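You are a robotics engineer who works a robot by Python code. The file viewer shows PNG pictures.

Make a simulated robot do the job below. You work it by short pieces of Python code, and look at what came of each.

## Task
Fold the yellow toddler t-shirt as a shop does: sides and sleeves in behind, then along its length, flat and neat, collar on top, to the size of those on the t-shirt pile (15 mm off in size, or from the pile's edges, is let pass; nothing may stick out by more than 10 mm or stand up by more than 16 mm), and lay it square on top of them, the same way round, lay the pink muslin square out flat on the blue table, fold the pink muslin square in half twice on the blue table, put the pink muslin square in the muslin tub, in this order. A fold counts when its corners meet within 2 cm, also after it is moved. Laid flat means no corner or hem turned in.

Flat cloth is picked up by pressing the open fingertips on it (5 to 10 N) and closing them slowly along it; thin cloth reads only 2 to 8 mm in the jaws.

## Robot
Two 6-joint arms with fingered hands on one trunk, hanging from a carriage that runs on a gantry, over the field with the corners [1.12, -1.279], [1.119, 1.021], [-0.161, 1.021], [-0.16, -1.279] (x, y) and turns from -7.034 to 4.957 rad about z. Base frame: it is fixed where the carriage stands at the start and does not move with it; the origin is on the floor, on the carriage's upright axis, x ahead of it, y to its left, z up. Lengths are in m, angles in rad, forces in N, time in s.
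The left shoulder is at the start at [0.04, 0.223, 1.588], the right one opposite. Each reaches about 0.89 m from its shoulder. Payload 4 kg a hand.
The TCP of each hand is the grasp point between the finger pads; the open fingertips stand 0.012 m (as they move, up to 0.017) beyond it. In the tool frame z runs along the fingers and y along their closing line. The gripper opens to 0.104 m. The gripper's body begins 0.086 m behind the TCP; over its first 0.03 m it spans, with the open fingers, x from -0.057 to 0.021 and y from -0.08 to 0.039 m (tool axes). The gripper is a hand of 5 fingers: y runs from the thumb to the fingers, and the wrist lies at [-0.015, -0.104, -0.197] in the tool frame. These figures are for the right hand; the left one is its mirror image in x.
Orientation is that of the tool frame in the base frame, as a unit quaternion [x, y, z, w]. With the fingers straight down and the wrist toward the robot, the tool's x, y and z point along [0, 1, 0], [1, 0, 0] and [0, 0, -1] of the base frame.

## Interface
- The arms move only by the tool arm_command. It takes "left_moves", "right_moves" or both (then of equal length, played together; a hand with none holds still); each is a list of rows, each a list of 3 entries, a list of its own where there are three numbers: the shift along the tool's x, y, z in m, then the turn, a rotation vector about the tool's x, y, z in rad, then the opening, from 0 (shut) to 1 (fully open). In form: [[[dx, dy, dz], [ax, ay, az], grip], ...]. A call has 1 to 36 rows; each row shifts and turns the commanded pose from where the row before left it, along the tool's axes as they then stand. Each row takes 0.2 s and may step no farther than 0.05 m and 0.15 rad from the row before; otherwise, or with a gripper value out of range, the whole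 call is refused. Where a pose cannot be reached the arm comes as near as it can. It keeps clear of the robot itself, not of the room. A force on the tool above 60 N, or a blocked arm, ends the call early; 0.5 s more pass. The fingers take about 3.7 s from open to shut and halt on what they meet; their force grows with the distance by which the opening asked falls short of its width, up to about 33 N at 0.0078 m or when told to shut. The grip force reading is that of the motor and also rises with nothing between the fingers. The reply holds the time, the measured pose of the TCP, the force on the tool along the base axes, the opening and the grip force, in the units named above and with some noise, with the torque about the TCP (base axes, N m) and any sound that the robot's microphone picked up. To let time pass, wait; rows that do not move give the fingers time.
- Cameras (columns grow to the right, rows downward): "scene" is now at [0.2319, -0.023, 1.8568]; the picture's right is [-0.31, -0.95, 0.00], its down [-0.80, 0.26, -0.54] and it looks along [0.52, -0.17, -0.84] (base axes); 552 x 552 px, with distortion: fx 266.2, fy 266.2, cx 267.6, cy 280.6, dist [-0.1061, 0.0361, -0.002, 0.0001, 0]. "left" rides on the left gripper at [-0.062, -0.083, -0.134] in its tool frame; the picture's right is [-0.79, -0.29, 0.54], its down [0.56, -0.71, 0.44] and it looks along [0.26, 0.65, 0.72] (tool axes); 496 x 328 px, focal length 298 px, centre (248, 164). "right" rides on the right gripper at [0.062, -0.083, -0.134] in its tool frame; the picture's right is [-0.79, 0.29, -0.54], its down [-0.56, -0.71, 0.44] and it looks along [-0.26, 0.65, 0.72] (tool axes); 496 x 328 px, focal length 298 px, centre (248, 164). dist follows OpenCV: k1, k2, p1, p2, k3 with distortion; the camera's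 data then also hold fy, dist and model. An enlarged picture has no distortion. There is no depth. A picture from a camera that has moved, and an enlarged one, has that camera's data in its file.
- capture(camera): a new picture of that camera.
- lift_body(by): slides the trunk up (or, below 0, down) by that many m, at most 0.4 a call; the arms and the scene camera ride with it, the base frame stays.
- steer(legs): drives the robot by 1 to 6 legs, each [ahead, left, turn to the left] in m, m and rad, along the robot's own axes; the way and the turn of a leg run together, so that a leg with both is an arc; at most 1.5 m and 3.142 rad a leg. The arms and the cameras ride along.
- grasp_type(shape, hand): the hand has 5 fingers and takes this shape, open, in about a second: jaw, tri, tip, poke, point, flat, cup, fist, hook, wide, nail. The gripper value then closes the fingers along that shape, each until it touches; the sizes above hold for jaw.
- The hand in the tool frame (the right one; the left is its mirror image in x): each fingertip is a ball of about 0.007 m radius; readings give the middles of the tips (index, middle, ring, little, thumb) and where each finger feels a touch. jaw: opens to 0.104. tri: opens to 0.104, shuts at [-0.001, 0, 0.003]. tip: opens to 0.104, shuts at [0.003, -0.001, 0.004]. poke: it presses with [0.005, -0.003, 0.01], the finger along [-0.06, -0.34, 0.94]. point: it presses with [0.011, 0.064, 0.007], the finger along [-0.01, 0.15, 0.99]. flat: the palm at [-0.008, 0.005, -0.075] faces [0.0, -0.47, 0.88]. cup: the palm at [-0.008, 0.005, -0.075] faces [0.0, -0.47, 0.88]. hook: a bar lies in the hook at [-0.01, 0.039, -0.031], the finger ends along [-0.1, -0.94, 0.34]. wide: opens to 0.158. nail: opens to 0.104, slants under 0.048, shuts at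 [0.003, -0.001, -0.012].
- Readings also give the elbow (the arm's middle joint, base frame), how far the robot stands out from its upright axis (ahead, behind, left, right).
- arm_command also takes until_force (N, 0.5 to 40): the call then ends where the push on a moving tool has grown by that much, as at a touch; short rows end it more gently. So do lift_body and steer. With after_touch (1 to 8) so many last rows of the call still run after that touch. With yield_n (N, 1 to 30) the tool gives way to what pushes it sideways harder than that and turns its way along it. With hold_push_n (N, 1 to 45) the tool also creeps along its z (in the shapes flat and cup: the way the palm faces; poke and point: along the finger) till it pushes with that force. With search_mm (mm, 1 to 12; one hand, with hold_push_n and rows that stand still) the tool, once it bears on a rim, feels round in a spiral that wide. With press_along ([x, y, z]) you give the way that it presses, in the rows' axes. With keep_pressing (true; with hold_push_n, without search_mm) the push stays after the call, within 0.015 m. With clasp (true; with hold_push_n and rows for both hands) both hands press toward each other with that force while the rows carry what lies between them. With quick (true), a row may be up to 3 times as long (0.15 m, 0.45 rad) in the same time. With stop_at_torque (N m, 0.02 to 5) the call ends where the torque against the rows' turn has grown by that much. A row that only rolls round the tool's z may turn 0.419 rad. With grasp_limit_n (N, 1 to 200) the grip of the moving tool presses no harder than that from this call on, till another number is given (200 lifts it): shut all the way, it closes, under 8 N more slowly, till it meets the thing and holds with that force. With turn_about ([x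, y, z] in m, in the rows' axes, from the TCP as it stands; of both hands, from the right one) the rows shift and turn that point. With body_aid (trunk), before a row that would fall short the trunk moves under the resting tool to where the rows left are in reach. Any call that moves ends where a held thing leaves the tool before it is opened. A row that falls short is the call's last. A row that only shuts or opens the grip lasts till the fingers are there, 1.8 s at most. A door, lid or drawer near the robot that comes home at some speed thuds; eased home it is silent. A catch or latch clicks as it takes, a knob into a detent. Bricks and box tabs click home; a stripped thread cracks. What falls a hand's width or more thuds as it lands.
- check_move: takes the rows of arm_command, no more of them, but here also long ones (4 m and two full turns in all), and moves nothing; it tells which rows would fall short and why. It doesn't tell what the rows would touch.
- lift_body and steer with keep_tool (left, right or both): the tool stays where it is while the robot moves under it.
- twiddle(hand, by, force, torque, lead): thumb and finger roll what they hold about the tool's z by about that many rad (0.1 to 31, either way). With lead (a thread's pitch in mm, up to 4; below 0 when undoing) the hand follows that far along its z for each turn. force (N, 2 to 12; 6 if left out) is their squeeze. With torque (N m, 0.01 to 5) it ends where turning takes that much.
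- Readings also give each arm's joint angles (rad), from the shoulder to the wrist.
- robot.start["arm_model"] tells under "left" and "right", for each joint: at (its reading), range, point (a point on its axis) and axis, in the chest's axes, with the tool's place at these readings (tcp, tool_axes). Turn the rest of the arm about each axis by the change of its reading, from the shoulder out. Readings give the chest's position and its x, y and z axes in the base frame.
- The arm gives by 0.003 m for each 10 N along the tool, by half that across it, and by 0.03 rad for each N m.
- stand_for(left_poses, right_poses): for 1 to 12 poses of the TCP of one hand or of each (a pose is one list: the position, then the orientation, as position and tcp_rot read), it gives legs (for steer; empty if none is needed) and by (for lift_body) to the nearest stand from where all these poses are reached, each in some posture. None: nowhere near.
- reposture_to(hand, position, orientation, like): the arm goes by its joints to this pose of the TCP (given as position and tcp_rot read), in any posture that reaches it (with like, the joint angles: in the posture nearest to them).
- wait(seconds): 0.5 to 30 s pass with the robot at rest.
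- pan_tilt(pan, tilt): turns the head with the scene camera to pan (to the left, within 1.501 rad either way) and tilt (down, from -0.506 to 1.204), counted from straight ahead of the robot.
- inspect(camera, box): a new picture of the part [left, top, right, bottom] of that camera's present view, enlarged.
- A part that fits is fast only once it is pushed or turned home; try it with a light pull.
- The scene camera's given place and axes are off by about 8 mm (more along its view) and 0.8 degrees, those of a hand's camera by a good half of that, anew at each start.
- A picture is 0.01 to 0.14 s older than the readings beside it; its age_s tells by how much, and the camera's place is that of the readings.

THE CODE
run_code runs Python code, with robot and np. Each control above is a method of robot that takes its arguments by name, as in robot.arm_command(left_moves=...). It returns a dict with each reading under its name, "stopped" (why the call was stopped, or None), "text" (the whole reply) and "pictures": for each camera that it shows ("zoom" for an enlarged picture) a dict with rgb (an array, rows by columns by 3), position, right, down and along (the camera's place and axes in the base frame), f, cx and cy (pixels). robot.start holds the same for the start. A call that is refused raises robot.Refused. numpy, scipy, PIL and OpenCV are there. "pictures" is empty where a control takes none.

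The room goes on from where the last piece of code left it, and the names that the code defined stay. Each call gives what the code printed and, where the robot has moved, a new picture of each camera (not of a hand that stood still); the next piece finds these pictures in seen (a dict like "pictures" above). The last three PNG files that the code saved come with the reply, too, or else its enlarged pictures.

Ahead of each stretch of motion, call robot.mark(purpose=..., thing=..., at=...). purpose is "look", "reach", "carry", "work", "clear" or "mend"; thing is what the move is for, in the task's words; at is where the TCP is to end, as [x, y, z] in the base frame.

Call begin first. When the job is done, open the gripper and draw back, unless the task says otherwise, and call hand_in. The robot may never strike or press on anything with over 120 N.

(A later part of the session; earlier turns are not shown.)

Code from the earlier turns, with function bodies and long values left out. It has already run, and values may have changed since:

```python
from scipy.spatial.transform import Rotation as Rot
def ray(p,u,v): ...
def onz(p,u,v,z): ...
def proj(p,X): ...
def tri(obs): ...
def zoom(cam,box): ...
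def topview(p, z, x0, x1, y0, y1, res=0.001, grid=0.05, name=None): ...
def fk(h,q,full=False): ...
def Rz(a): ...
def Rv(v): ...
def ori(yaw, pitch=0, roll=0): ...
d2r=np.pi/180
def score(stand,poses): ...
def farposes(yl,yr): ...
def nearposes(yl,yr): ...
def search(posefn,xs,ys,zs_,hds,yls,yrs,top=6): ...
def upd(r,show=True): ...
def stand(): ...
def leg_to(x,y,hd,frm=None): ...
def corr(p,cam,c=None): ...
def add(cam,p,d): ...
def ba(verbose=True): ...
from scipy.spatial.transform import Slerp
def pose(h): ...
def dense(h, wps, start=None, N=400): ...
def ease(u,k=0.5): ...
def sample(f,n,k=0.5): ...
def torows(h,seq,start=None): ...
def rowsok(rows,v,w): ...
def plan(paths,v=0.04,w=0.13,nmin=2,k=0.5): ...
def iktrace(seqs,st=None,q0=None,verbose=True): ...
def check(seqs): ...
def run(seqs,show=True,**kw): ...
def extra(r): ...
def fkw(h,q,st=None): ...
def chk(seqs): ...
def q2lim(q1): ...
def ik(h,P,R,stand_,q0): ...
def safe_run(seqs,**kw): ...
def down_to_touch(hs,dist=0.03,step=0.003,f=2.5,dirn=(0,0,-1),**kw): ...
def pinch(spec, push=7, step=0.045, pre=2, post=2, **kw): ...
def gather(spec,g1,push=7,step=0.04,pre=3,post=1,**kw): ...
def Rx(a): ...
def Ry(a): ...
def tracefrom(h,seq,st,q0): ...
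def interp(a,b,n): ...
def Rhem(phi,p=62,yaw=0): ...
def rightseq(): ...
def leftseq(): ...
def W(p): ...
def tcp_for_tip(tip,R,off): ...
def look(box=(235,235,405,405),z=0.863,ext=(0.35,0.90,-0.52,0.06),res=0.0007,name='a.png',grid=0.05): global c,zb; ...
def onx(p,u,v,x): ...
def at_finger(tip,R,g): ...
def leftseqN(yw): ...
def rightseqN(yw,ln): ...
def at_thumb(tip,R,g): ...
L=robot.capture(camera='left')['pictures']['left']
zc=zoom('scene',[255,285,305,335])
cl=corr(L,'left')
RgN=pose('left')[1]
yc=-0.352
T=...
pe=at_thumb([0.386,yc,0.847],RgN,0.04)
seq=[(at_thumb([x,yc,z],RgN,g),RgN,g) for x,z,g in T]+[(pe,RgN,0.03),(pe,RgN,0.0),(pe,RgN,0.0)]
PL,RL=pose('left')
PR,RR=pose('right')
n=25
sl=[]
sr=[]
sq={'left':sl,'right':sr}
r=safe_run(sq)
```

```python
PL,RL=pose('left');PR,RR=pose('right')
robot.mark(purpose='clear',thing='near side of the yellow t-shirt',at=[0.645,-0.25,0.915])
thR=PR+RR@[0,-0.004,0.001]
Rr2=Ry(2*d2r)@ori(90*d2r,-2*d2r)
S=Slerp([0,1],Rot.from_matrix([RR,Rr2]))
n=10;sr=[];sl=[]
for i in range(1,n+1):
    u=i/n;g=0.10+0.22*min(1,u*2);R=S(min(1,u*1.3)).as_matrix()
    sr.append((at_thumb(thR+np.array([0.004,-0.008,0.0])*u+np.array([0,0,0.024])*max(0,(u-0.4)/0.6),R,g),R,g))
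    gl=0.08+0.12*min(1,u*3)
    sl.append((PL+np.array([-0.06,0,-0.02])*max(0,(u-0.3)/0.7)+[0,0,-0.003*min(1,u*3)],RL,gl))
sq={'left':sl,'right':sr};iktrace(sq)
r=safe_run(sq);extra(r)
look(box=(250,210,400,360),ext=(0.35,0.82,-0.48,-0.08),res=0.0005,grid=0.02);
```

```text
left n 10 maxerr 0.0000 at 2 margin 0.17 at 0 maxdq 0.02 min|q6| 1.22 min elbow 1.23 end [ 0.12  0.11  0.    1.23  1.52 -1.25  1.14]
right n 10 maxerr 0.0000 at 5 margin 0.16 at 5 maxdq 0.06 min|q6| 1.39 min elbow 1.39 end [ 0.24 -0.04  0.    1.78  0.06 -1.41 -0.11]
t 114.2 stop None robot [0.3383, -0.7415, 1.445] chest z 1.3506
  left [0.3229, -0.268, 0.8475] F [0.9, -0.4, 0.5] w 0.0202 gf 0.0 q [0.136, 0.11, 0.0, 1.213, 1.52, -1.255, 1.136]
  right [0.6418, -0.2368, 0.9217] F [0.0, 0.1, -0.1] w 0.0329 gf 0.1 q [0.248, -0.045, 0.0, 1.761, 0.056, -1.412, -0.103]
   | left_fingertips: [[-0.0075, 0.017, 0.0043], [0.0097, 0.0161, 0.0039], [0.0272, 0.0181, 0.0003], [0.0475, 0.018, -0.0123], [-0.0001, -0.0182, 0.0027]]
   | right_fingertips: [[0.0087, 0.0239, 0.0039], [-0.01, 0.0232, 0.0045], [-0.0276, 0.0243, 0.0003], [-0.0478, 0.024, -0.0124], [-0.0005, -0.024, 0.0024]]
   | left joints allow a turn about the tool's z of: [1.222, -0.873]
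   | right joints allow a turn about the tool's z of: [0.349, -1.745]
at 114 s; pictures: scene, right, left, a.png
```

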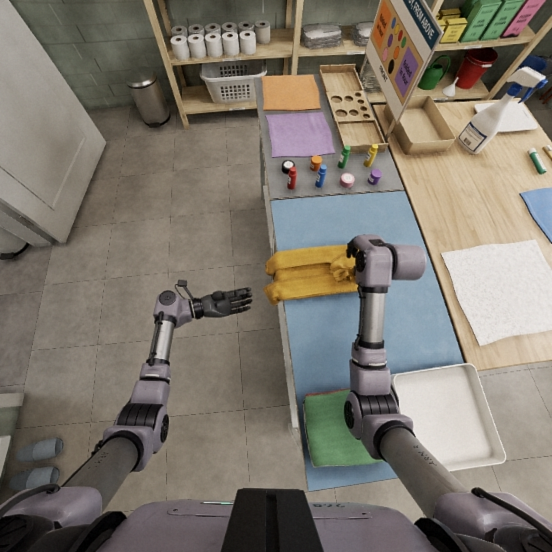

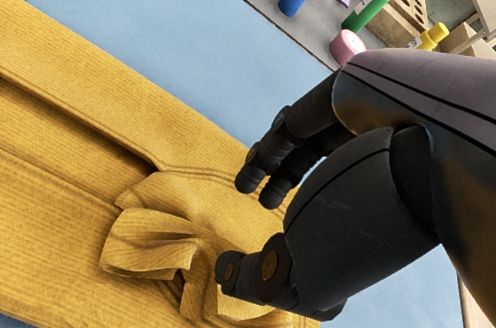

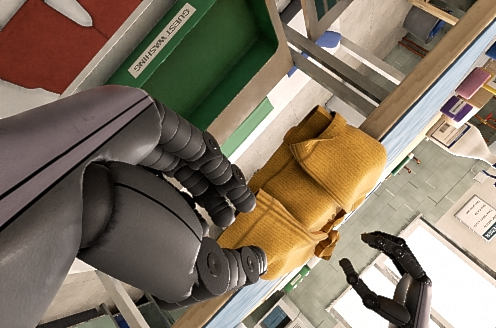

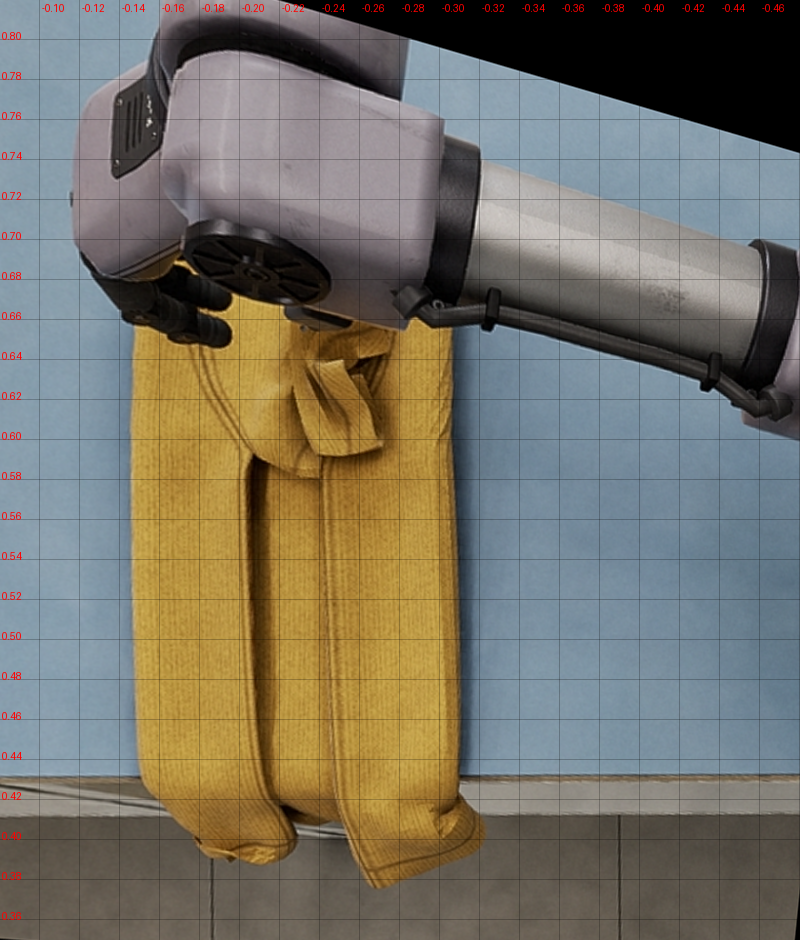

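```python
PR,RR=pose('right')
Rs=ori(103*d2r,8*d2r)
robot.mark(purpose='work',thing='near sleeve of the yellow t-shirt, spread flat',at=[0.64,-0.24,0.88])
S=Slerp([0,1],Rot.from_matrix([RR,Rs]));seq=[]
T=[(0.644,-0.266,0.920,.27),(0.646,-0.276,0.920,.22),(0.648,-0.287,0.919,.17),(0.650,-0.295,0.916,.11),(0.650,-0.299,0.910,.05),(0.650,-0.300,0.901,.05),(0.650,-0.300,0.892,.05),(0.650,-0.300,0.886,.05)]
for i,(x,y,z,g) in enumerate(T):
    R=S(min(1,(i+1)/5)).as_matrix();seq.append((at_thumb([x,y,z],R,g),R,g))
safe_run({'right':seq})
r=down_to_touch(['right'],0.021,f=2.5)
PR,RR=pose('right');th=PR+RR@[0,-0.0096,0.003];print('thumb',th,'fing',PR+RR@[0,0.0096,0.004])
z1=zoom('right',[100,80,380,328]);z2=zoom('left',[290,200,410,290])
```

```text
t 116.4 stop None robot [0.3383, -0.7415, 1.445] chest z 1.3506
  left [0.3229, -0.2678, 0.8475] F [0.8, 0.0, 0.7] w 0.0202 gf 0.0 q [0.134, 0.11, 0.0, 1.213, 1.518, -1.255, 1.136]
  right [0.6486, -0.2913, 0.8905] F [-0.1, 0.0, 0.3] w 0.0062 gf 0.1 q [-0.023, 0.098, 0.0, 1.946, 0.337, -1.169, -0.318]
t 118.4 stop stopped in row 7 (right hand): the force on the tool changed by as much as was asked; the commanded pose now lies on the row's line, as far along as the tool got robot [0.3383, -0.7415, 1.445] chest z 1.3506
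  left [0.3231, -0.2677, 0.8476] F [0.7, 0.0, 0.6] w 0.0202 gf 0.1 q [0.136, 0.11, 0.0, 1.213, 1.518, -1.255, 1.136]
  right [0.6491, -0.2905, 0.8773] F [0.0, -0.3, 1.6] w 0.0048 gf 0.0 q [-0.028, 0.094, 0.0, 1.909, 0.34, -1.129, -0.332]
thumb [ 0.6511 -0.2994  0.873 ] fing [ 0.6469 -0.2807  0.8747]
at 118 s; pictures: scene, right, 191_zoom.png, 192_zoom.png
```

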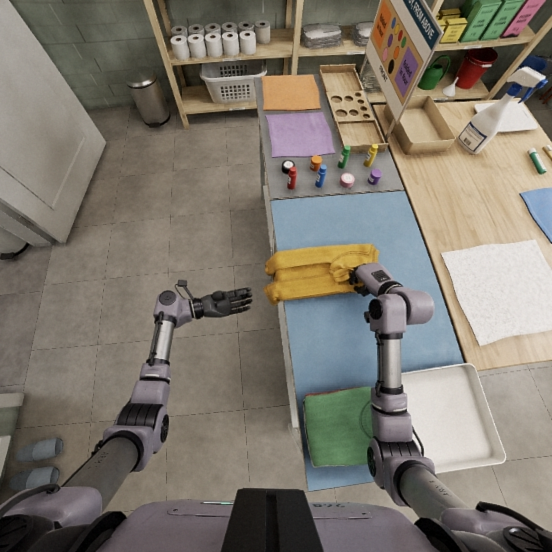

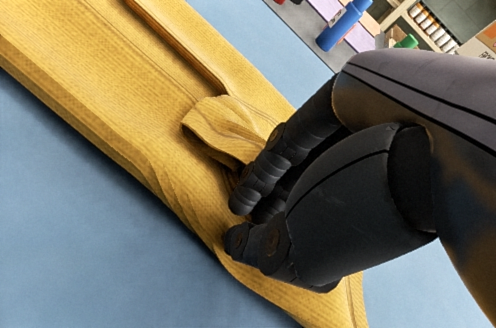

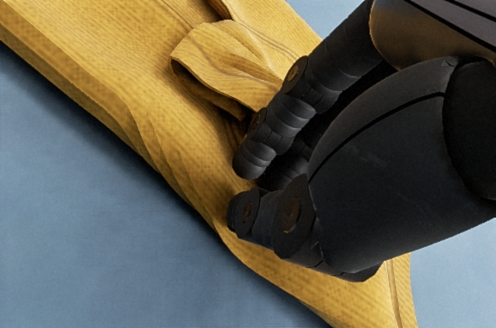

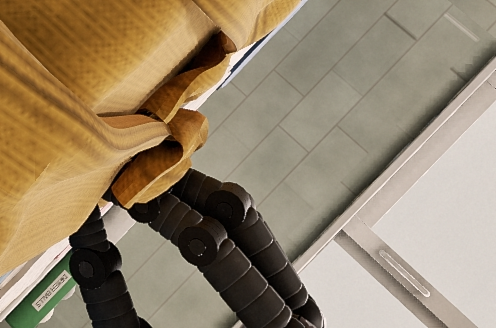

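```python
th=np.array([0.6511,-0.2990,0.8722]);seq=[]
gs=np.arange(0.10,1.001,0.05)
for g in gs:
    R=ori(103*d2r,np.interp(g,[0.1,0.4,1],[8,8,6])*d2r);seq.append((at_thumb(th,R,g),R,g))
r=safe_run({'right':seq});extra(r)
z1=zoom('right',[100,60,380,328]);z2=zoom('left',[290,200,410,290]);look(box=(250,210,400,360),ext=(0.35,0.82,-0.48,-0.08),res=0.0005,grid=0.02);
```

```text
t 122.7 stop None robot [0.3382, -0.7414, 1.445] chest z 1.3506
  left [0.3229, -0.2678, 0.8475] F [0.8, 0.0, 0.7] w 0.0202 gf 0.1 q [0.134, 0.11, 0.0, 1.213, 1.518, -1.255, 1.136]
  right [0.6371, -0.2422, 0.8811] F [0.1, -0.1, 0.1] w 0.0959 gf 0.2 q [0.129, 0.019, 0.0, 1.758, 0.271, -1.171, -0.356]
   | left_fingertips: [[-0.0075, 0.017, 0.0043], [0.0097, 0.0161, 0.0039], [0.0272, 0.0181, 0.0003], [0.0475, 0.018, -0.0123], [-0.0001, -0.0182, 0.0027]]
   | right_fingertips: [[0.0111, 0.0571, 0.0034], [-0.0098, 0.0575, 0.0047], [-0.0305, 0.0575, -0.0002], [-0.054, 0.0532, -0.0173], [0.0004, -0.0584, 0.0015]]
   | right joints allow a turn about the tool's z of: [0.698, -1.92]
at 123 s; pictures: scene, right, a.png
```

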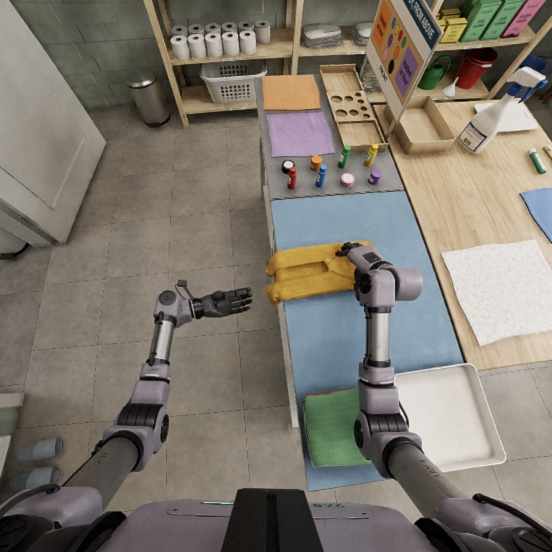

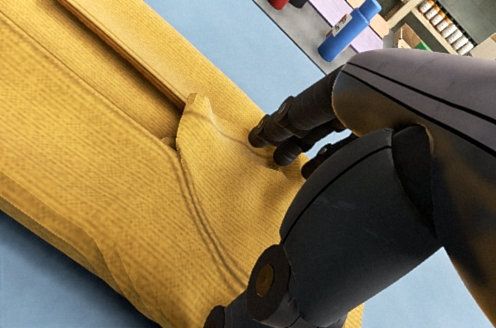

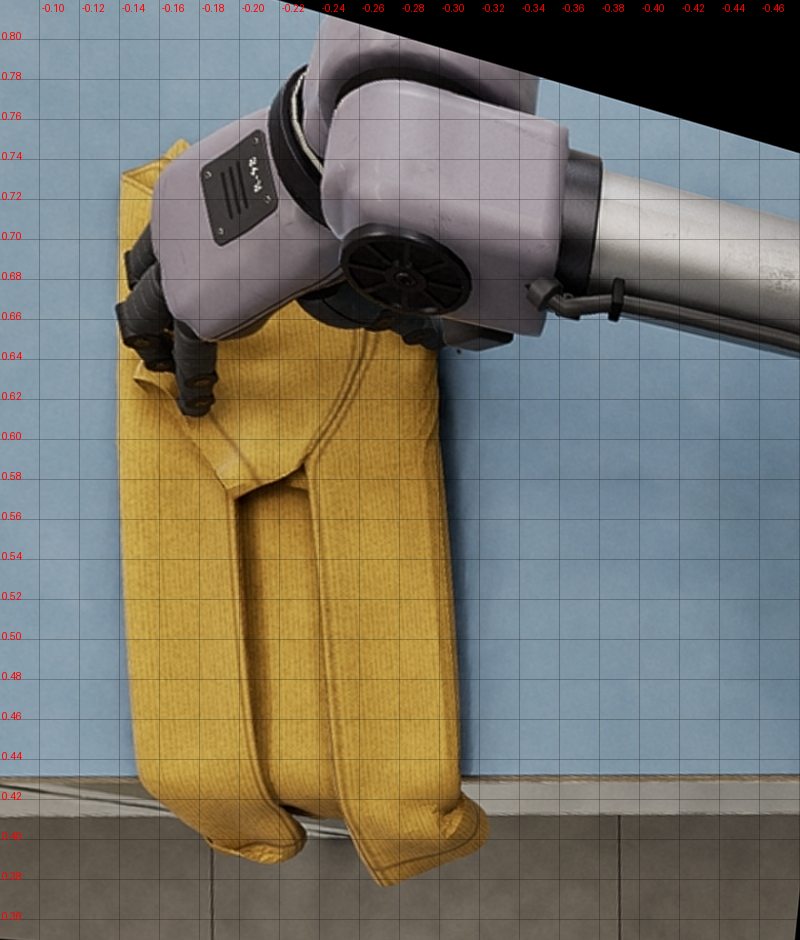

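```python
SG={'left':1,'right':-1}
def Rh(h,p,psi=37,yaw=0): return Rz(yaw*d2r)@Ry((90-p)*d2r)@Rz(-SG[h]*psi*d2r)@ori(0,90*d2r)
yc=-0.225
def hemseq(h,psi,pe=-45):
    y=yc+SG[h]*0.055
    return [(np.array([x,y,z]),Rh(h,p,psi),0) for x,z,p in [(0.36,0.93,50),(0.36,0.83,70),(0.45,0.83,70),(0.38,0.86,70),(0.42,0.96,45),(0.50,1.01,15),(0.60,1.0,-15),(0.68,0.95,-35),(0.715,0.89,pe),(0.76,0.9,pe)]]
res=[]
q0={'left':[-0.3,0.3,0,1.8,1.0,-0.5,-1.0]}
for psi in (37,45):
  for x in [0.05,0.1,0.15,0.2,0.25]:
    for z in [1.25,1.3,1.35,1.4,1.45]:
        Q,M=tracefrom('left',hemseq('left',psi),(x,yc,0,z),q0['left'])
        res.append((round(float(M.min()),3),int(M.argmin()),psi,x,z))
res.sort(reverse=True)
for r in res[:8]: print(r)
_,_,psi,x,z=res[0]
print(np.c_[tracefrom('left',hemseq('left',psi),(x,yc,0,z),q0['left'])])
```

```text
(-0.052, 5, 45, 0.25, 1.4)
(-0.108, 5, 37, 0.25, 1.45)
(-0.121, 5, 45, 0.1, 1.3)
(-0.139, 6, 45, 0.15, 1.35)
(-0.149, 5, 45, 0.2, 1.45)
(-0.159, 6, 45, 0.25, 1.45)
(-0.159, 6, 45, 0.2, 1.4)
(-0.189, 6, 37, 0.15, 1.4)
[[-1.0133  0.1002  0.      1.8442  2.5169 -0.9842 -2.1715  0.1387]
 [-0.5251  0.0606  0.      0.92    2.5907 -1.6511 -2.6104  0.2394]
 [-0.4086  0.0618  0.      0.977   2.5883 -1.5068 -2.514   0.2463]
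 [-0.6229  0.0685  0.      1.1818  2.6016 -1.5098 -2.5265  0.2426]
 [-0.9976  0.0913  0.      2.0961  2.2952 -0.7272 -1.8445  0.1543]
 [-0.8323 -0.4014  0.      2.5133  0.8187 -1.0689 -0.4188 -0.0524]
 [-0.2342 -0.4014  0.      2.2896  0.3074 -1.6303  0.2661 -0.0277]
 [ 0.1159 -0.2345  0.      1.8123  0.371  -1.7215  0.5776 -0.0379]
 [ 0.2916 -0.1631  0.      1.3946  0.4427 -1.6254  0.6137  0.0467]
 [ 0.4386 -0.145   0.      1.2111  0.4661 -1.5837  0.6122  0.0935]]
at 123 s; pictures: none, as the robot has not moved
```

```python
def hemseq(h,psi,pe=-50):
    y=yc+SG[h]*0.055
    return [(np.array([x,y,z]),Rh(h,p,psi),0) for x,z,p in [(0.36,0.93,50),(0.36,0.83,70),(0.45,0.83,70),(0.38,0.86,70),(0.42,0.95,45),(0.50,1.0,15),(0.60,0.99,-15),(0.68,0.95,-35),(0.715,0.89,pe),(0.76,0.9,pe)]]
res=[]
for psi in (50,55,60):
  for x in [0.05,0.1,0.15,0.2,0.25]:
    for z in [1.25,1.3,1.35,1.4,1.45]:
        Q,M=tracefrom('left',hemseq('left',psi),(x,yc,0,z),q0['left'])
        res.append((round(float(M.min()),3),int(M.argmin()),psi,x,z))
res.sort(reverse=True)
for r in res[:12]: print(r)
_,_,psi,x,z=res[0]
print(np.c_[tracefrom('left',hemseq('left',psi),(x,yc,0,z),q0['left'])])
```

```text
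(0.037, 6, 60, 0.2, 1.4)
(0.027, 5, 60, 0.15, 1.35)
(0.004, 6, 60, 0.25, 1.4)
(-0.0, 6, 60, 0.2, 1.35)
(-0.019, 5, 60, 0.15, 1.3)
(-0.02, 6, 55, 0.2, 1.4)
(-0.055, 5, 55, 0.1, 1.25)
(-0.057, 9, 60, 0.1, 1.3)
(-0.064, 6, 55, 0.25, 1.4)
(-0.064, 6, 55, 0.2, 1.35)
(-0.065, 5, 60, 0.1, 1.25)
(-0.072, 5, 55, 0.15, 1.35)
[[-0.8031  0.1625  0.      1.7802  2.4201 -1.0684 -1.8429  0.329 ]
 [-0.3441  0.0976  0.      0.862   2.4537 -1.6981 -2.3695  0.2854]
 [-0.1655  0.0949  0.      0.7814  2.4465 -1.63   -2.2991  0.29  ]
 [-0.4368  0.1098  0.      1.125   2.4756 -1.564  -2.2636  0.293 ]
 [-0.7425  0.163   0.      1.9319  2.2699 -0.8753 -1.566   0.332 ]
 [-0.6331 -0.092   0.      2.3269  1.1019 -0.9184 -0.1936  0.0816]
 [-0.177  -0.1583  0.      2.1222  0.6738 -1.3768  0.4966  0.0368]
 [ 0.1669 -0.1023  0.      1.6783  0.6652 -1.5059  0.7286  0.0945]
 [ 0.4046 -0.071   0.      1.1723  0.6994 -1.4757  0.7531  0.1556]
 [ 0.581  -0.0627  0.      0.9213  0.7181 -1.4148  0.7084  0.2257]]
at 123 s; pictures: none, as the robot has not moved
```

```python
def ph1(h,psi,pm):
    y=yc+SG[h]*0.057
    return [(np.array([x,y,z]),Rh(h,p,psi),0) for x,z,p in [(0.35,0.83,75),(0.45,0.83,75),(0.38,0.86,75),(0.385,0.91,60),(0.42,0.96,(60+pm)/2),(0.46,0.985,pm)]]
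def ph3(h,psi,pm,d):
    y=yc+SG[h]*0.057
    return [(np.array([x,y,z]),Rh(h,p,psi),0) for x,z,p in [(0.46+d,0.985,pm),(0.69,0.95,-25),(0.718,0.90,-45),(0.76,0.91,-45)]]
res=[]
for psi in (45,52):
 for pm in (25,10):
  for x in [-0.12,-0.06,0.0,0.06]:
    for z in [1.2,1.25,1.3,1.35]:
        Q,M=tracefrom('left',ph1('left',psi,pm),(x,yc,0,z),[0,0.1,0,1.2,2.2,-1.2,-2])
        Q2,M2=tracefrom('left',ph3('left',psi,pm,0.19),(x+0.19,yc,0,z),Q[-1])
        M=np.r_[M,M2]
        res.append((round(float(M.min()),3),int(M.argmin()),psi,pm,x,z))
res.sort(reverse=True)
for r in res[:12]: print(r)
_,_,psi,pm,x,z=res[0]
Q,M=tracefrom('left',ph1('left',psi,pm),(x,yc,0,z),[0,0.1,0,1.2,2.2,-1.2,-2]);print(np.c_[Q,M])
print(np.c_[tracefrom('left',ph3('left',psi,pm,0.19),(x+0.19,yc,0,z),Q[-1])])
```

```text
(0.024, 5, 52, 25, 0.0, 1.35)
(0.015, 5, 52, 25, -0.06, 1.3)
(-0.011, 5, 52, 25, 0.06, 1.35)
(-0.011, 5, 52, 10, -0.06, 1.3)
(-0.022, 5, 52, 10, 0.0, 1.35)
(-0.024, 5, 52, 25, -0.06, 1.25)
(-0.03, 5, 52, 25, 0.0, 1.3)
(-0.031, 9, 52, 25, -0.12, 1.2)
(-0.031, 9, 52, 10, -0.12, 1.2)
(-0.038, 5, 45, 25, -0.06, 1.35)
(-0.043, 5, 52, 10, -0.06, 1.25)
(-0.062, 5, 45, 10, -0.06, 1.35)
[[-0.1502  0.088   0.      1.0454  2.5119 -1.3882 -2.2765  0.2833]
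 [ 0.1885  0.0763  0.      0.6443  2.4892 -1.4469 -2.3044  0.2732]
 [-0.157   0.0929  0.      1.1942  2.4957 -1.2749 -2.1882  0.2882]
 [-0.3451  0.1016  0.      1.7108  2.2647 -0.8446 -1.7171  0.2894]
 [-0.3517 -0.0364  0.      2.0689  1.4312 -0.7028 -0.7757  0.1511]
 [-0.1941 -0.171   0.      2.1268  0.8523 -0.9514 -0.1463  0.0241]]
[[-0.1941 -0.171   0.      2.1268  0.8523 -0.9514 -0.1463  0.0241]
 [ 0.2218 -0.1642  0.      1.7913  0.5204 -1.5855  0.6222  0.0359]
 [ 0.4431 -0.1124  0.      1.339   0.576  -1.6416  0.7472  0.1277]
 [ 0.5916 -0.0995  0.      1.1308  0.5923 -1.5853  0.7226  0.1926]]
at 123 s; pictures: none, as the robot has not moved
```

```python
def hemseq(h):
    y=yc+SG[h]*0.057
    return [(np.array([x,y,z]),Rh(h,p,psi),0) for x,z,p,psi in [(0.36,0.93,55,55),(0.35,0.83,75,52),(0.45,0.83,75,52),(0.38,0.86,75,52),(0.40,0.93,55,56),(0.45,0.975,35,62),(0.52,0.99,12,66),(0.60,0.985,-12,66),(0.68,0.95,-33,58),(0.718,0.90,-45,50),(0.76,0.91,-45,50)]]
res=[]
for x in [0.08,0.12,0.15,0.18,0.21]:
    for z in [1.3,1.33,1.36,1.39,1.42]:
        Q,M=tracefrom('left',hemseq('left'),(x,yc,0,z),q0['left'])
        res.append((round(float(M.min()),3),int(M.argmin()),x,z))
res.sort(reverse=True)
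for r in res[:8]: print(r)
_,_,x,z=res[0]
print(np.c_[tracefrom('left',hemseq('left'),(x,yc,0,z),q0['left'])])
stH=(0.15,yc,0,1.3506)
print(np.c_[tracefrom('left',hemseq('left'),stH,q0['left'])])
print(leg_to(*stH[:3]))
```

```text
(0.108, 7, 0.15, 1.36)
(0.104, 10, 0.15, 1.39)
(0.096, 8, 0.18, 1.39)
(0.096, 7, 0.12, 1.3)
(0.095, 7, 0.15, 1.33)
(0.089, 10, 0.12, 1.33)
(0.089, 8, 0.18, 1.36)
(0.082, 7, 0.18, 1.33)
[[-0.7892  0.1683  0.      1.9412  2.4133 -0.9262 -1.8495  0.3355]
 [-0.4507  0.095   0.      1.1577  2.5447 -1.5289 -2.4022  0.2775]
 [-0.2426  0.0897  0.      1.0645  2.5249 -1.4437 -2.3248  0.2825]
 [-0.4824  0.105   0.      1.3417  2.5462 -1.4028 -2.3161  0.2859]
 [-0.6884  0.1617  0.      1.9239  2.3549 -0.8924 -1.7487  0.333 ]
 [-0.6425  0.099   0.      2.2321  1.6889 -0.7225 -0.7798  0.2723]
 [-0.4001 -0.0425  0.      2.2504  1.0811 -0.9786  0.0636  0.1425]
 [-0.06   -0.088   0.      2.0587  0.7973 -1.3066  0.5753  0.1077]
 [ 0.3237 -0.1012  0.      1.6006  0.6432 -1.5517  0.745   0.1131]
 [ 0.6064 -0.1048  0.      1.0505  0.5671 -1.5463  0.6689  0.1926]
 [ 0.8101 -0.0921  0.      0.72    0.5947 -1.4353  0.6049  0.2794]]
[[-0.8053  0.1747  0.      1.9809  2.4088 -0.9052 -1.8342  0.3412]
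 [-0.4809  0.0984  0.      1.2232  2.5479 -1.4988 -2.3835  0.2794]
 [-0.2732  0.0926  0.      1.1361  2.5254 -1.4094 -2.3017  0.284 ]
 [-0.5067  0.1088  0.      1.3972  2.5474 -1.3758 -2.2997  0.2884]
 [-0.703   0.1671  0.      1.9641  2.3463 -0.8712 -1.7287  0.3378]
 [-0.65    0.0937  0.      2.2659  1.6544 -0.7227 -0.7399  0.2474]
 [-0.3986 -0.0496  0.      2.2775  1.0604 -0.9963  0.091   0.1355]
 [-0.054  -0.0921  0.      2.0821  0.7884 -1.3282  0.5958  0.1037]
 [ 0.3279 -0.1034  0.      1.6244  0.6409 -1.574   0.762   0.1116]
 [ 0.6025 -0.1066  0.      1.087   0.5651 -1.5735  0.6868  0.1893]
 [ 0.7962 -0.0938  0.      0.7759  0.5898 -1.47    0.6289  0.2748]]
[0.2188455859976452, 0.5592288198236768, -1.445]
at 123 s; pictures: none, as the robot has not moved
```

```python
def relpose(st,p,R): return Rz(st[2])@np.array([p[0],p[1],0])+[st[0],st[1],p[2]],Rz(st[2])@R
PL,RL=pose('left');PR,RR=pose('right');st=stand()
gl=relpose(st,[0.31,0.16,1.0],Rh('left',30,55));gr=relpose(st,[0.33,-0.16,1.0],Rh('right',30,55))
robot.mark(purpose='reach',thing='hem of the yellow t-shirt',at=[0.39,-0.28,0.85])
sq=plan({'left':[(PL+[-0.05,-0.05,0.04],Rz(12*d2r)@Rhem(-110,60),0.45),(*gl,0.8)],'right':[(PR+[0,0,0.025],RR,1.0),(PR+[-0.02,-0.04,0.08],ori(110*d2r,10*d2r),0.9),(*gr,0.8)]},v=0.04,w=0.145,k=0.3)
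iktrace(sq);print(chk(sq))
cam={'left':np.array([-0.062,-0.083,-0.134]),'right':np.array([0.062,-0.083,-0.134])}
for h in sq: print(h,[ (p+R@cam[h]).round(2) for p,R,g in sq[h][::4]])
```

```text
left n 17 maxerr 0.0000 at 7 margin 0.13 at 16 maxdq 0.23 min|q6| 0.19 min elbow 1.21 end [-0.73  0.77  0.    2.38  2.   -0.19 -0.68]
right n 17 maxerr 0.0000 at 4 margin 0.13 at 14 maxdq 0.24 min|q6| 0.30 min elbow 1.76 end [-0.67  0.64  0.    2.37  1.67 -0.3  -0.4 ]
['every row is in reach']
left [array([ 0.16, -0.24,  0.89]), array([ 0.13, -0.29,  0.92]), array([ 0.11, -0.36,  0.97]), array([ 0.12, -0.46,  1.03]), array([ 0.13, -0.54,  1.07])]
right [array([ 0.6 , -0.35,  1.02]), array([ 0.6 , -0.4 ,  1.08]), array([ 0.6 , -0.46,  1.09]), array([ 0.6 , -0.53,  1.09]), array([ 0.59, -0.58,  1.07])]
at 123 s; pictures: scene
```

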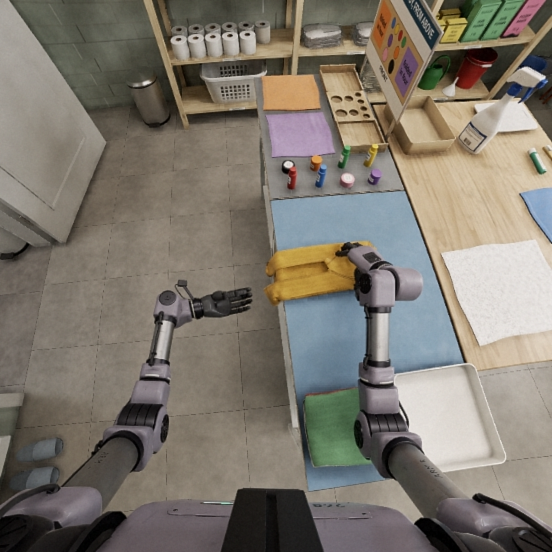

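```python
gl=relpose(st,[0.31,0.115,0.995],Rh('left',30,58));gr=relpose(st,[0.31,-0.115,0.995],Rh('right',30,58))
sq=plan({'left':[(PL+[-0.04,-0.05,0.04],Rz(14*d2r)@Rhem(-110,60),0.45),(*gl,0.8)],'right':[(PR+[0,0,0.025],RR,1.0),(PR+[-0.025,-0.04,0.08],ori(112*d2r,10*d2r),0.9),(*gr,0.8)]},v=0.04,w=0.145,k=0.3)
iktrace(sq);safe_run(sq)
r=upd(robot.steer(legs=[leg_to(0.15,-0.225,0)]));extra(r)
look(box=(195,210,345,390),ext=(0.35,0.82,-0.43,-0.03),res=0.0005,grid=0.02);
```

```text
left n 17 maxerr 0.0000 at 16 margin 0.13 at 16 maxdq 0.14 min|q6| 0.51 min elbow 1.21 end [-0.68  0.36  0.    2.38  1.54 -0.51 -0.43]
right n 17 maxerr 0.0000 at 4 margin 0.12 at 14 maxdq 0.15 min|q6| 0.51 min elbow 1.76 end [-0.68  0.36  0.    2.38  1.54 -0.51 -0.43]
t 126.8 stop None robot [0.3383, -0.7415, 1.445] chest z 1.3506
  left [0.2626, -0.4195, 0.9956] F [0.6, -0.3, 0.5] w 0.0828 gf 0.1 q [-0.667, 0.374, 0.0, 2.377, 1.539, -0.511, -0.415]
  right [0.4929, -0.4479, 0.9965] F [0.1, 0.5, -0.1] w 0.0867 gf 0.6 q [-0.672, 0.353, 0.0, 2.384, 1.511, -0.513, -0.394]
t 130.9 stop None robot [0.1474, -0.228, 0.004] chest z 1.3506
  left [0.461, -0.1116, 0.9953] F [-0.2, -0.5, 0.5] w 0.0837 gf 0.0 q [-0.663, 0.375, 0.0, 2.375, 1.545, -0.513, -0.415]
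  right [0.4613, -0.3439, 0.9964] F [0.5, 0.4, 0.0] w 0.0844 gf 0.2 q [-0.674, 0.358, 0.0, 2.384, 1.515, -0.511, -0.394]
   | left_fingertips: [[-0.0099, 0.0488, 0.0039], [0.0103, 0.0488, 0.004], [0.0295, 0.0479, -0.0005], [0.0526, 0.0469, -0.0135], [0.0005, -0.0499, 0.0026]]
   | right_fingertips: [[0.0096, 0.0477, 0.0032], [-0.01, 0.049, 0.0039], [-0.0303, 0.0499, -0.0001], [-0.0528, 0.0454, -0.0135], [0.0, -0.0491, 0.0033]]
   | cut short: leg 1
at 131 s; pictures: scene, right, left, a.png
```

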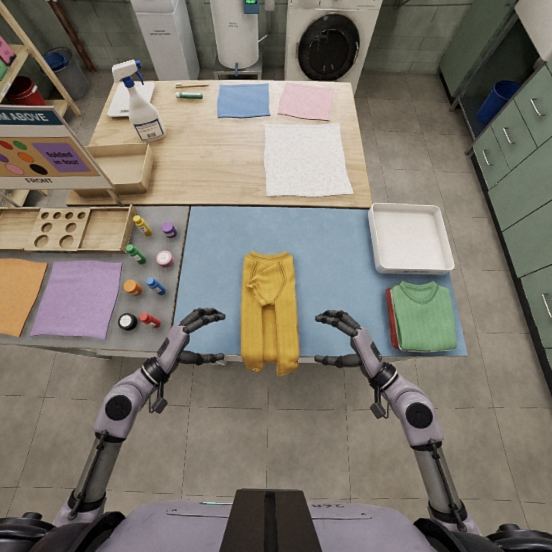

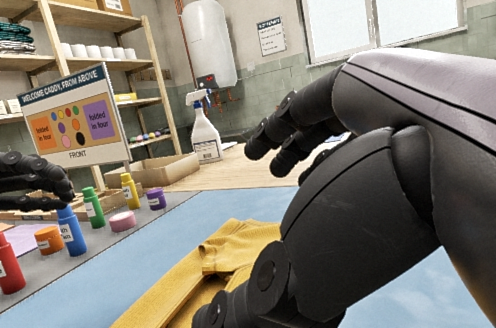

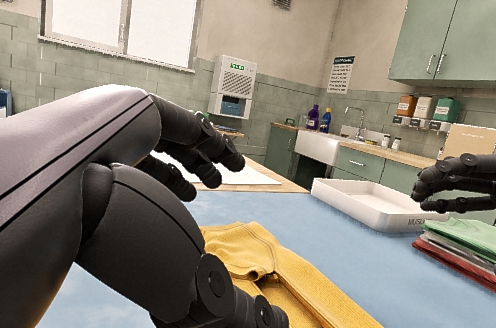

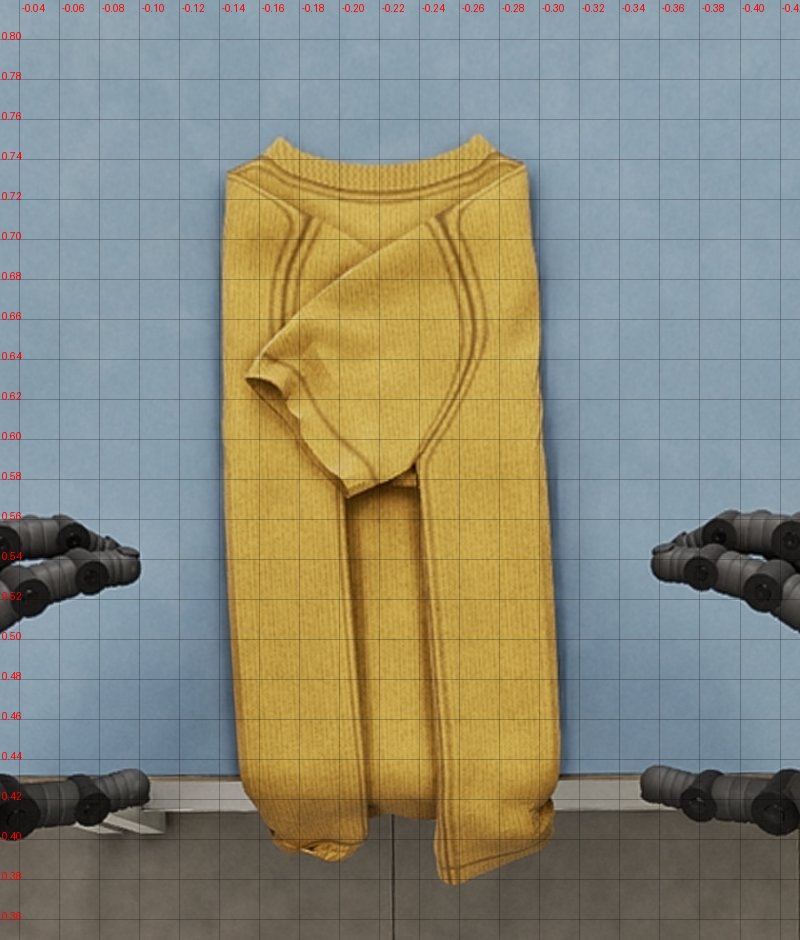

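```python
yc=-0.231
paths={h:[(np.array([0.37,yc+SG[h]*0.10,0.95]),Rh(h,48,56),0.8),(np.array([0.325,yc+SG[h]*0.085,0.86]),Rh(h,68,53),0.8),(np.array([0.325,yc+SG[h]*0.078,0.81]),Rh(h,75,52),0.8)] for h in SG}
sq=plan(paths,v=0.035);iktrace(sq)
r=safe_run(sq)
zl=zoom('left',[130,60,450,328]);zr_=zoom('right',[46,60,366,328]);zs_=zoom('scene',[230,330,310,400])
```

```text
left n 10 maxerr 0.0000 at 0 margin 0.15 at 0 maxdq 0.40 min|q6| 0.44 min elbow 1.07 end [-0.45  0.13  0.    1.07  2.57 -1.61 -2.43]
right n 10 maxerr 0.0000 at 9 margin 0.14 at 0 maxdq 0.44 min|q6| 0.41 min elbow 1.07 end [-0.45  0.14  0.    1.07  2.59 -1.61 -2.44]
t 133.4 stop None robot [0.1474, -0.2278, 0.004] chest z 1.3506
  left [0.3242, -0.1528, 0.8097] F [-0.3, -0.7, 0.6] w 0.0839 gf 0.0 q [-0.447, 0.129, 0.0, 1.066, 2.571, -1.614, -2.435]
  right [0.3248, -0.3087, 0.8094] F [0.5, 0.1, -0.1] w 0.0846 gf 0.1 q [-0.45, 0.134, 0.0, 1.066, 2.587, -1.613, -2.438]
at 133 s; pictures: scene, right, left, 209_zoom.png, 210_zoom.png, 211_zoom.png
```

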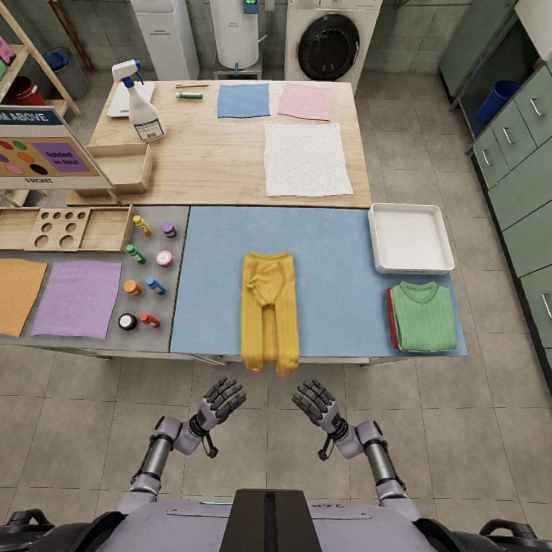

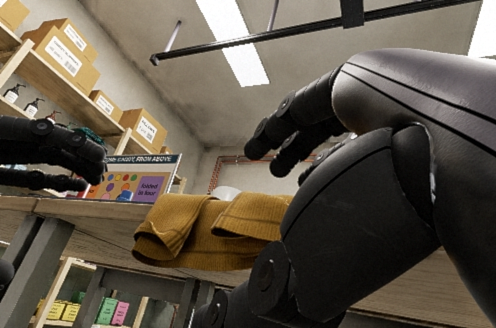

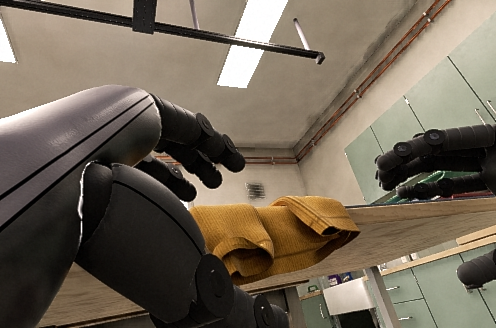

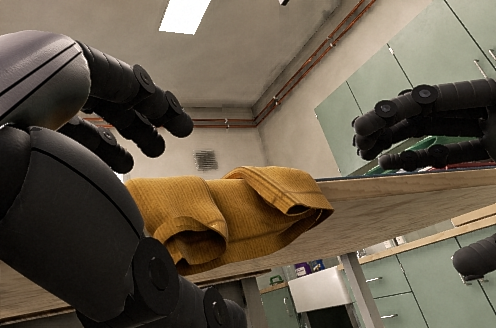

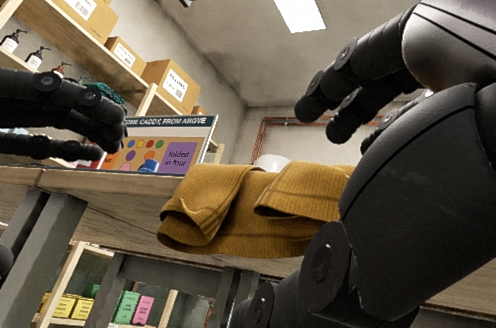

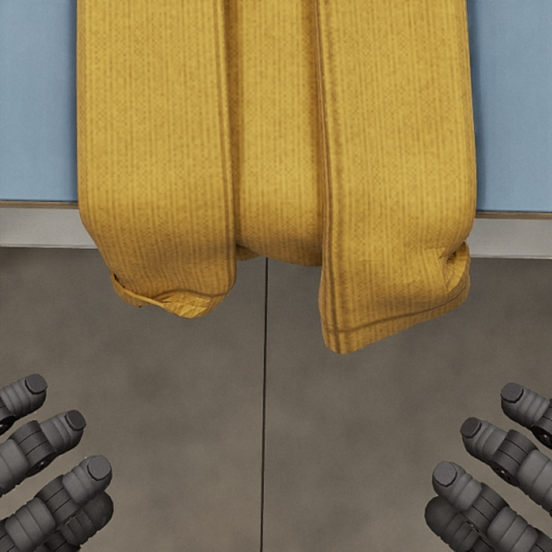

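```python
cl=corr(zl,'left');cr=corr(zr_,'right');cs=corr(zs_,'scene')
for uv in [(185,274),(230,263),(280,248),(333,211)]: print('L',uv,onx(cl,*uv,0.418))
for uv in [(158,238),(200,254),(260,258),(300,255)]: print('R',uv,onx(cr,*uv,0.418))
print('right flap corner',tri([(cl,238,168),(cr,254,209),(cs,338,353)]))
print('left flap corner',tri([(cl,226,237),(cr,207,244),(cs,232,288)]))
print('right fold end',tri([(cl,333,211),(cs,468,290)]))
print('left fold end',tri([(cr,158,238),(cs,118,290)]))
```

```text
L (185, 274) [ 0.418  -0.1793  0.7936]
L (230, 263) [ 0.418  -0.214   0.7956]
L (280, 248) [ 0.418  -0.2588  0.8002]
L (333, 211) [ 0.418  -0.3233  0.8231]
R (158, 238) [ 0.418  -0.1526  0.7988]
R (200, 254) [ 0.418  -0.1959  0.7925]
R (260, 258) [ 0.418  -0.2448  0.7965]
R (300, 255) [ 0.418  -0.2731  0.8024]
right flap corner (array([ 0.3881, -0.242 ,  0.8398]), [np.float64(0.023899548086694415), np.float64(0.018236852247754256), np.float64(0.017307251826137477)])
left flap corner (array([ 0.4038, -0.2099,  0.8044]), [np.float64(0.0065994682370195444), np.float64(0.006326186092153642), np.float64(0.0023903132964717684)])
right fold end (array([ 0.4047, -0.3108,  0.82  ]), [np.float64(0.00029374174802012054), np.float64(0.0002937417480201524)])
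left fold end (array([ 0.403 , -0.1645,  0.7969]), [np.float64(0.001601700846280657), np.float64(0.0016017008462806794)])
at 133 s; pictures: none, as the robot has not moved
```

```python
YG={'left':-0.179,'right':-0.284}
T=[(0.330,0.768,.86),(0.352,0.773,.92),(0.378,0.777,.97),(0.402,0.778,1),(0.422,0.779,1),(0.434,0.786,.98),(0.437,0.797,.93),(0.432,0.805,.88),(0.423,0.809,.83),(0.413,0.813,.78),(0.404,0.818,.73),(0.397,0.824,.68),(0.391,0.830,.63),(0.387,0.836,.58),(0.385,0.841,.53),(0.384,0.845,.48),(0.383,0.848,.43),(0.383,0.850,.38),(0.383,0.851,.33),(0.383,0.852,.28),(0.383,0.852,.23),(0.383,0.852,.18),(0.383,0.852,.13),(0.383,0.852,.08)]
sq={}
for h in SG:
    R=Rh(h,75,52);y0=pose(h)[0][1]
    s=[(at_thumb([x,np.interp(i,[-1,3],[y0,YG[h]]),z],R,g),R,g) for i,(x,z,g) in enumerate(T)]
    pe=at_thumb([0.383,YG[h],0.852],R,0.05);s+=[(pe,R,0.03),(pe,R,0.0),(pe,R,0.0)];sq[h]=s
iktrace(sq);robot.mark(purpose='reach',thing='hem corners of the yellow t-shirt',at=[float(v) for v in pe])
r=safe_run(sq,grasp_limit_n=15);extra(r)
look(box=(195,230,345,400),ext=(0.30,0.80,-0.43,-0.03),res=0.0005,grid=0.02);
```

```text
left n 27 maxerr 0.0000 at 0 margin 0.27 at 3 maxdq 0.07 min|q6| 1.31 min elbow 1.07 end [-0.5   0.09  0.    1.41  2.53 -1.36 -2.29]
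right n 27 maxerr 0.0000 at 4 margin 0.28 at 0 maxdq 0.07 min|q6| 1.32 min elbow 1.07 end [-0.5   0.11  0.    1.4   2.55 -1.36 -2.29]
t 140.3 stop None robot [0.1474, -0.2278, 0.004] chest z 1.3506
  left [0.3845, -0.1767, 0.8616] F [-0.1, -0.8, 0.6] w 0.0035 gf 15.4 q [-0.497, 0.098, 0.0, 1.41, 2.529, -1.358, -2.286]
  right [0.3841, -0.2861, 0.8624] F [0.5, 0.3, 0.1] w 0.0039 gf 15.2 q [-0.501, 0.11, 0.0, 1.407, 2.55, -1.363, -2.295]
   | left_mean force: [-0.14, -0.84, 0.34]
   | left_fingertips: [[-0.0061, 0.0087, 0.0039], [0.0098, 0.0074, 0.0039], [0.0262, 0.0039, 0.0006], [0.0435, 0.0043, -0.0123], [0.0009, -0.0076, 0.0024]]
   | right_mean force: [0.47, 0.36, 0.07]
   | right_fingertips: [[0.0059, 0.0087, 0.0041], [-0.0101, 0.0093, 0.0032], [-0.0256, 0.0038, -0.0001], [-0.044, 0.0055, -0.0122], [-0.0001, -0.006, 0.0004]]
   | left joints allow a turn about the tool's z of: [1.396, -1.396]
   | right joints allow a turn about the tool's z of: [1.396, -1.396]
at 140 s; pictures: scene, right, left, a.png
```

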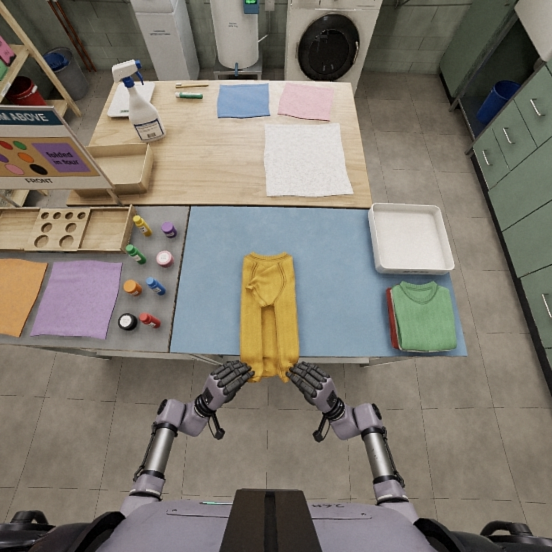

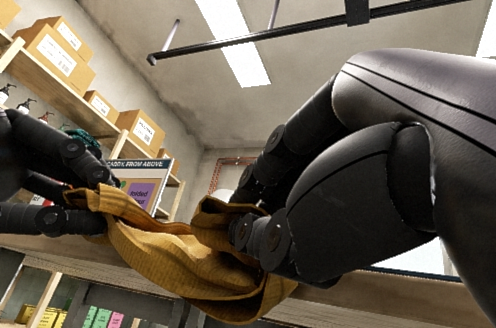

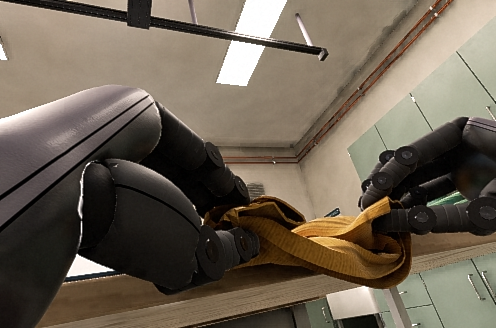

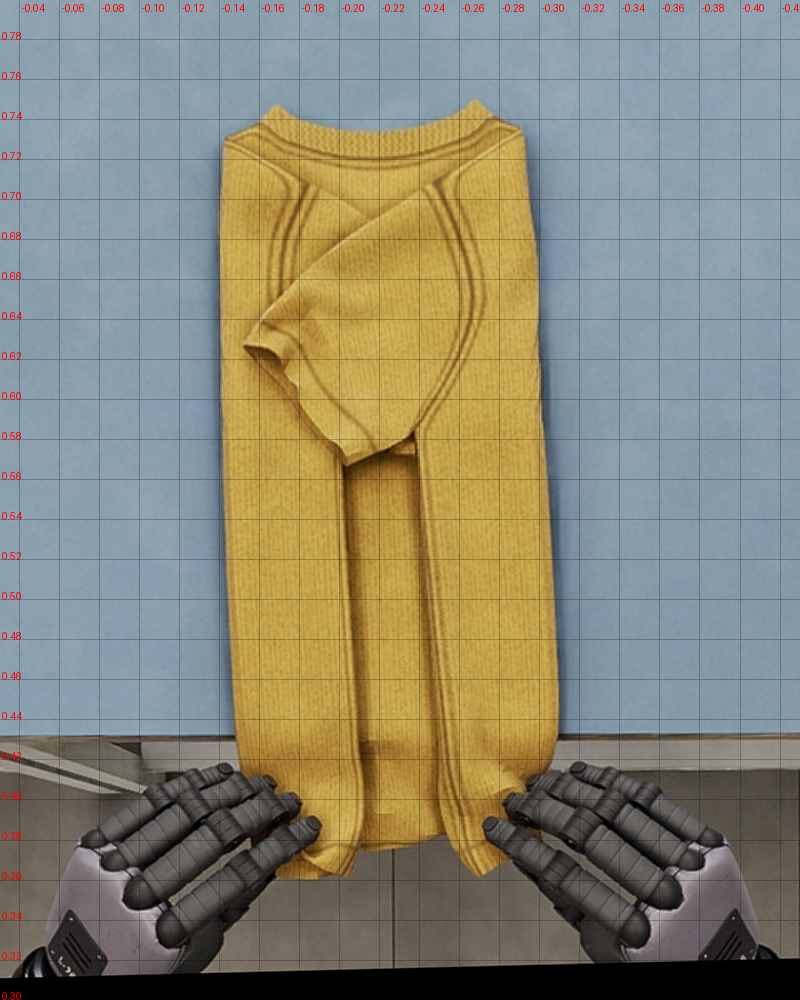

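```python
robot.mark(purpose='work',thing='yellow t-shirt, folded along its length',at=[0.713,-0.272,0.90])
def hempath(h,pts):
    return [(np.array([x,y+SG[h]*0.0555,z]),Rh(h,p,psi),0) for x,y,z,p,psi in pts]
pts=[(0.395,-0.231,0.915,58,55),(0.445,-0.229,0.968,36,61),(0.52,-0.226,0.99,12,65),(0.60,-0.222,0.983,-12,65),(0.665,-0.219,0.948,-31,59)]
sq=plan({h:hempath(h,pts) for h in SG},v=0.025,w=0.12);iktrace(sq)
r=safe_run(sq)
look(box=(195,220,345,370),ext=(0.42,0.85,-0.43,-0.03),res=0.0005,grid=0.02);
```

```text
left n 20 maxerr 0.0000 at 12 margin 0.10 at 12 maxdq 0.33 min|q6| 0.72 min elbow 1.41 end [ 0.27 -0.09  0.    1.69  0.67 -1.55  0.75]
right n 20 maxerr 0.0000 at 12 margin 0.06 at 16 maxdq 0.34 min|q6| 0.70 min elbow 1.41 end [ 0.27 -0.13  0.    1.69  0.63 -1.55  0.75]
t 145.0 stop None robot [0.1474, -0.2278, 0.004] chest z 1.3506
  left [0.6642, -0.1638, 0.9481] F [-0.3, -0.4, 0.2] w 0.0023 gf 15.1 q [0.274, -0.082, 0.0, 1.686, 0.677, -1.555, 0.745]
  right [0.6641, -0.2736, 0.9472] F [0.6, 0.0, -0.3] w 0.0032 gf 15.1 q [0.271, -0.133, 0.0, 1.684, 0.623, -1.55, 0.742]
at 146 s; pictures: scene, right, left, a.png
```

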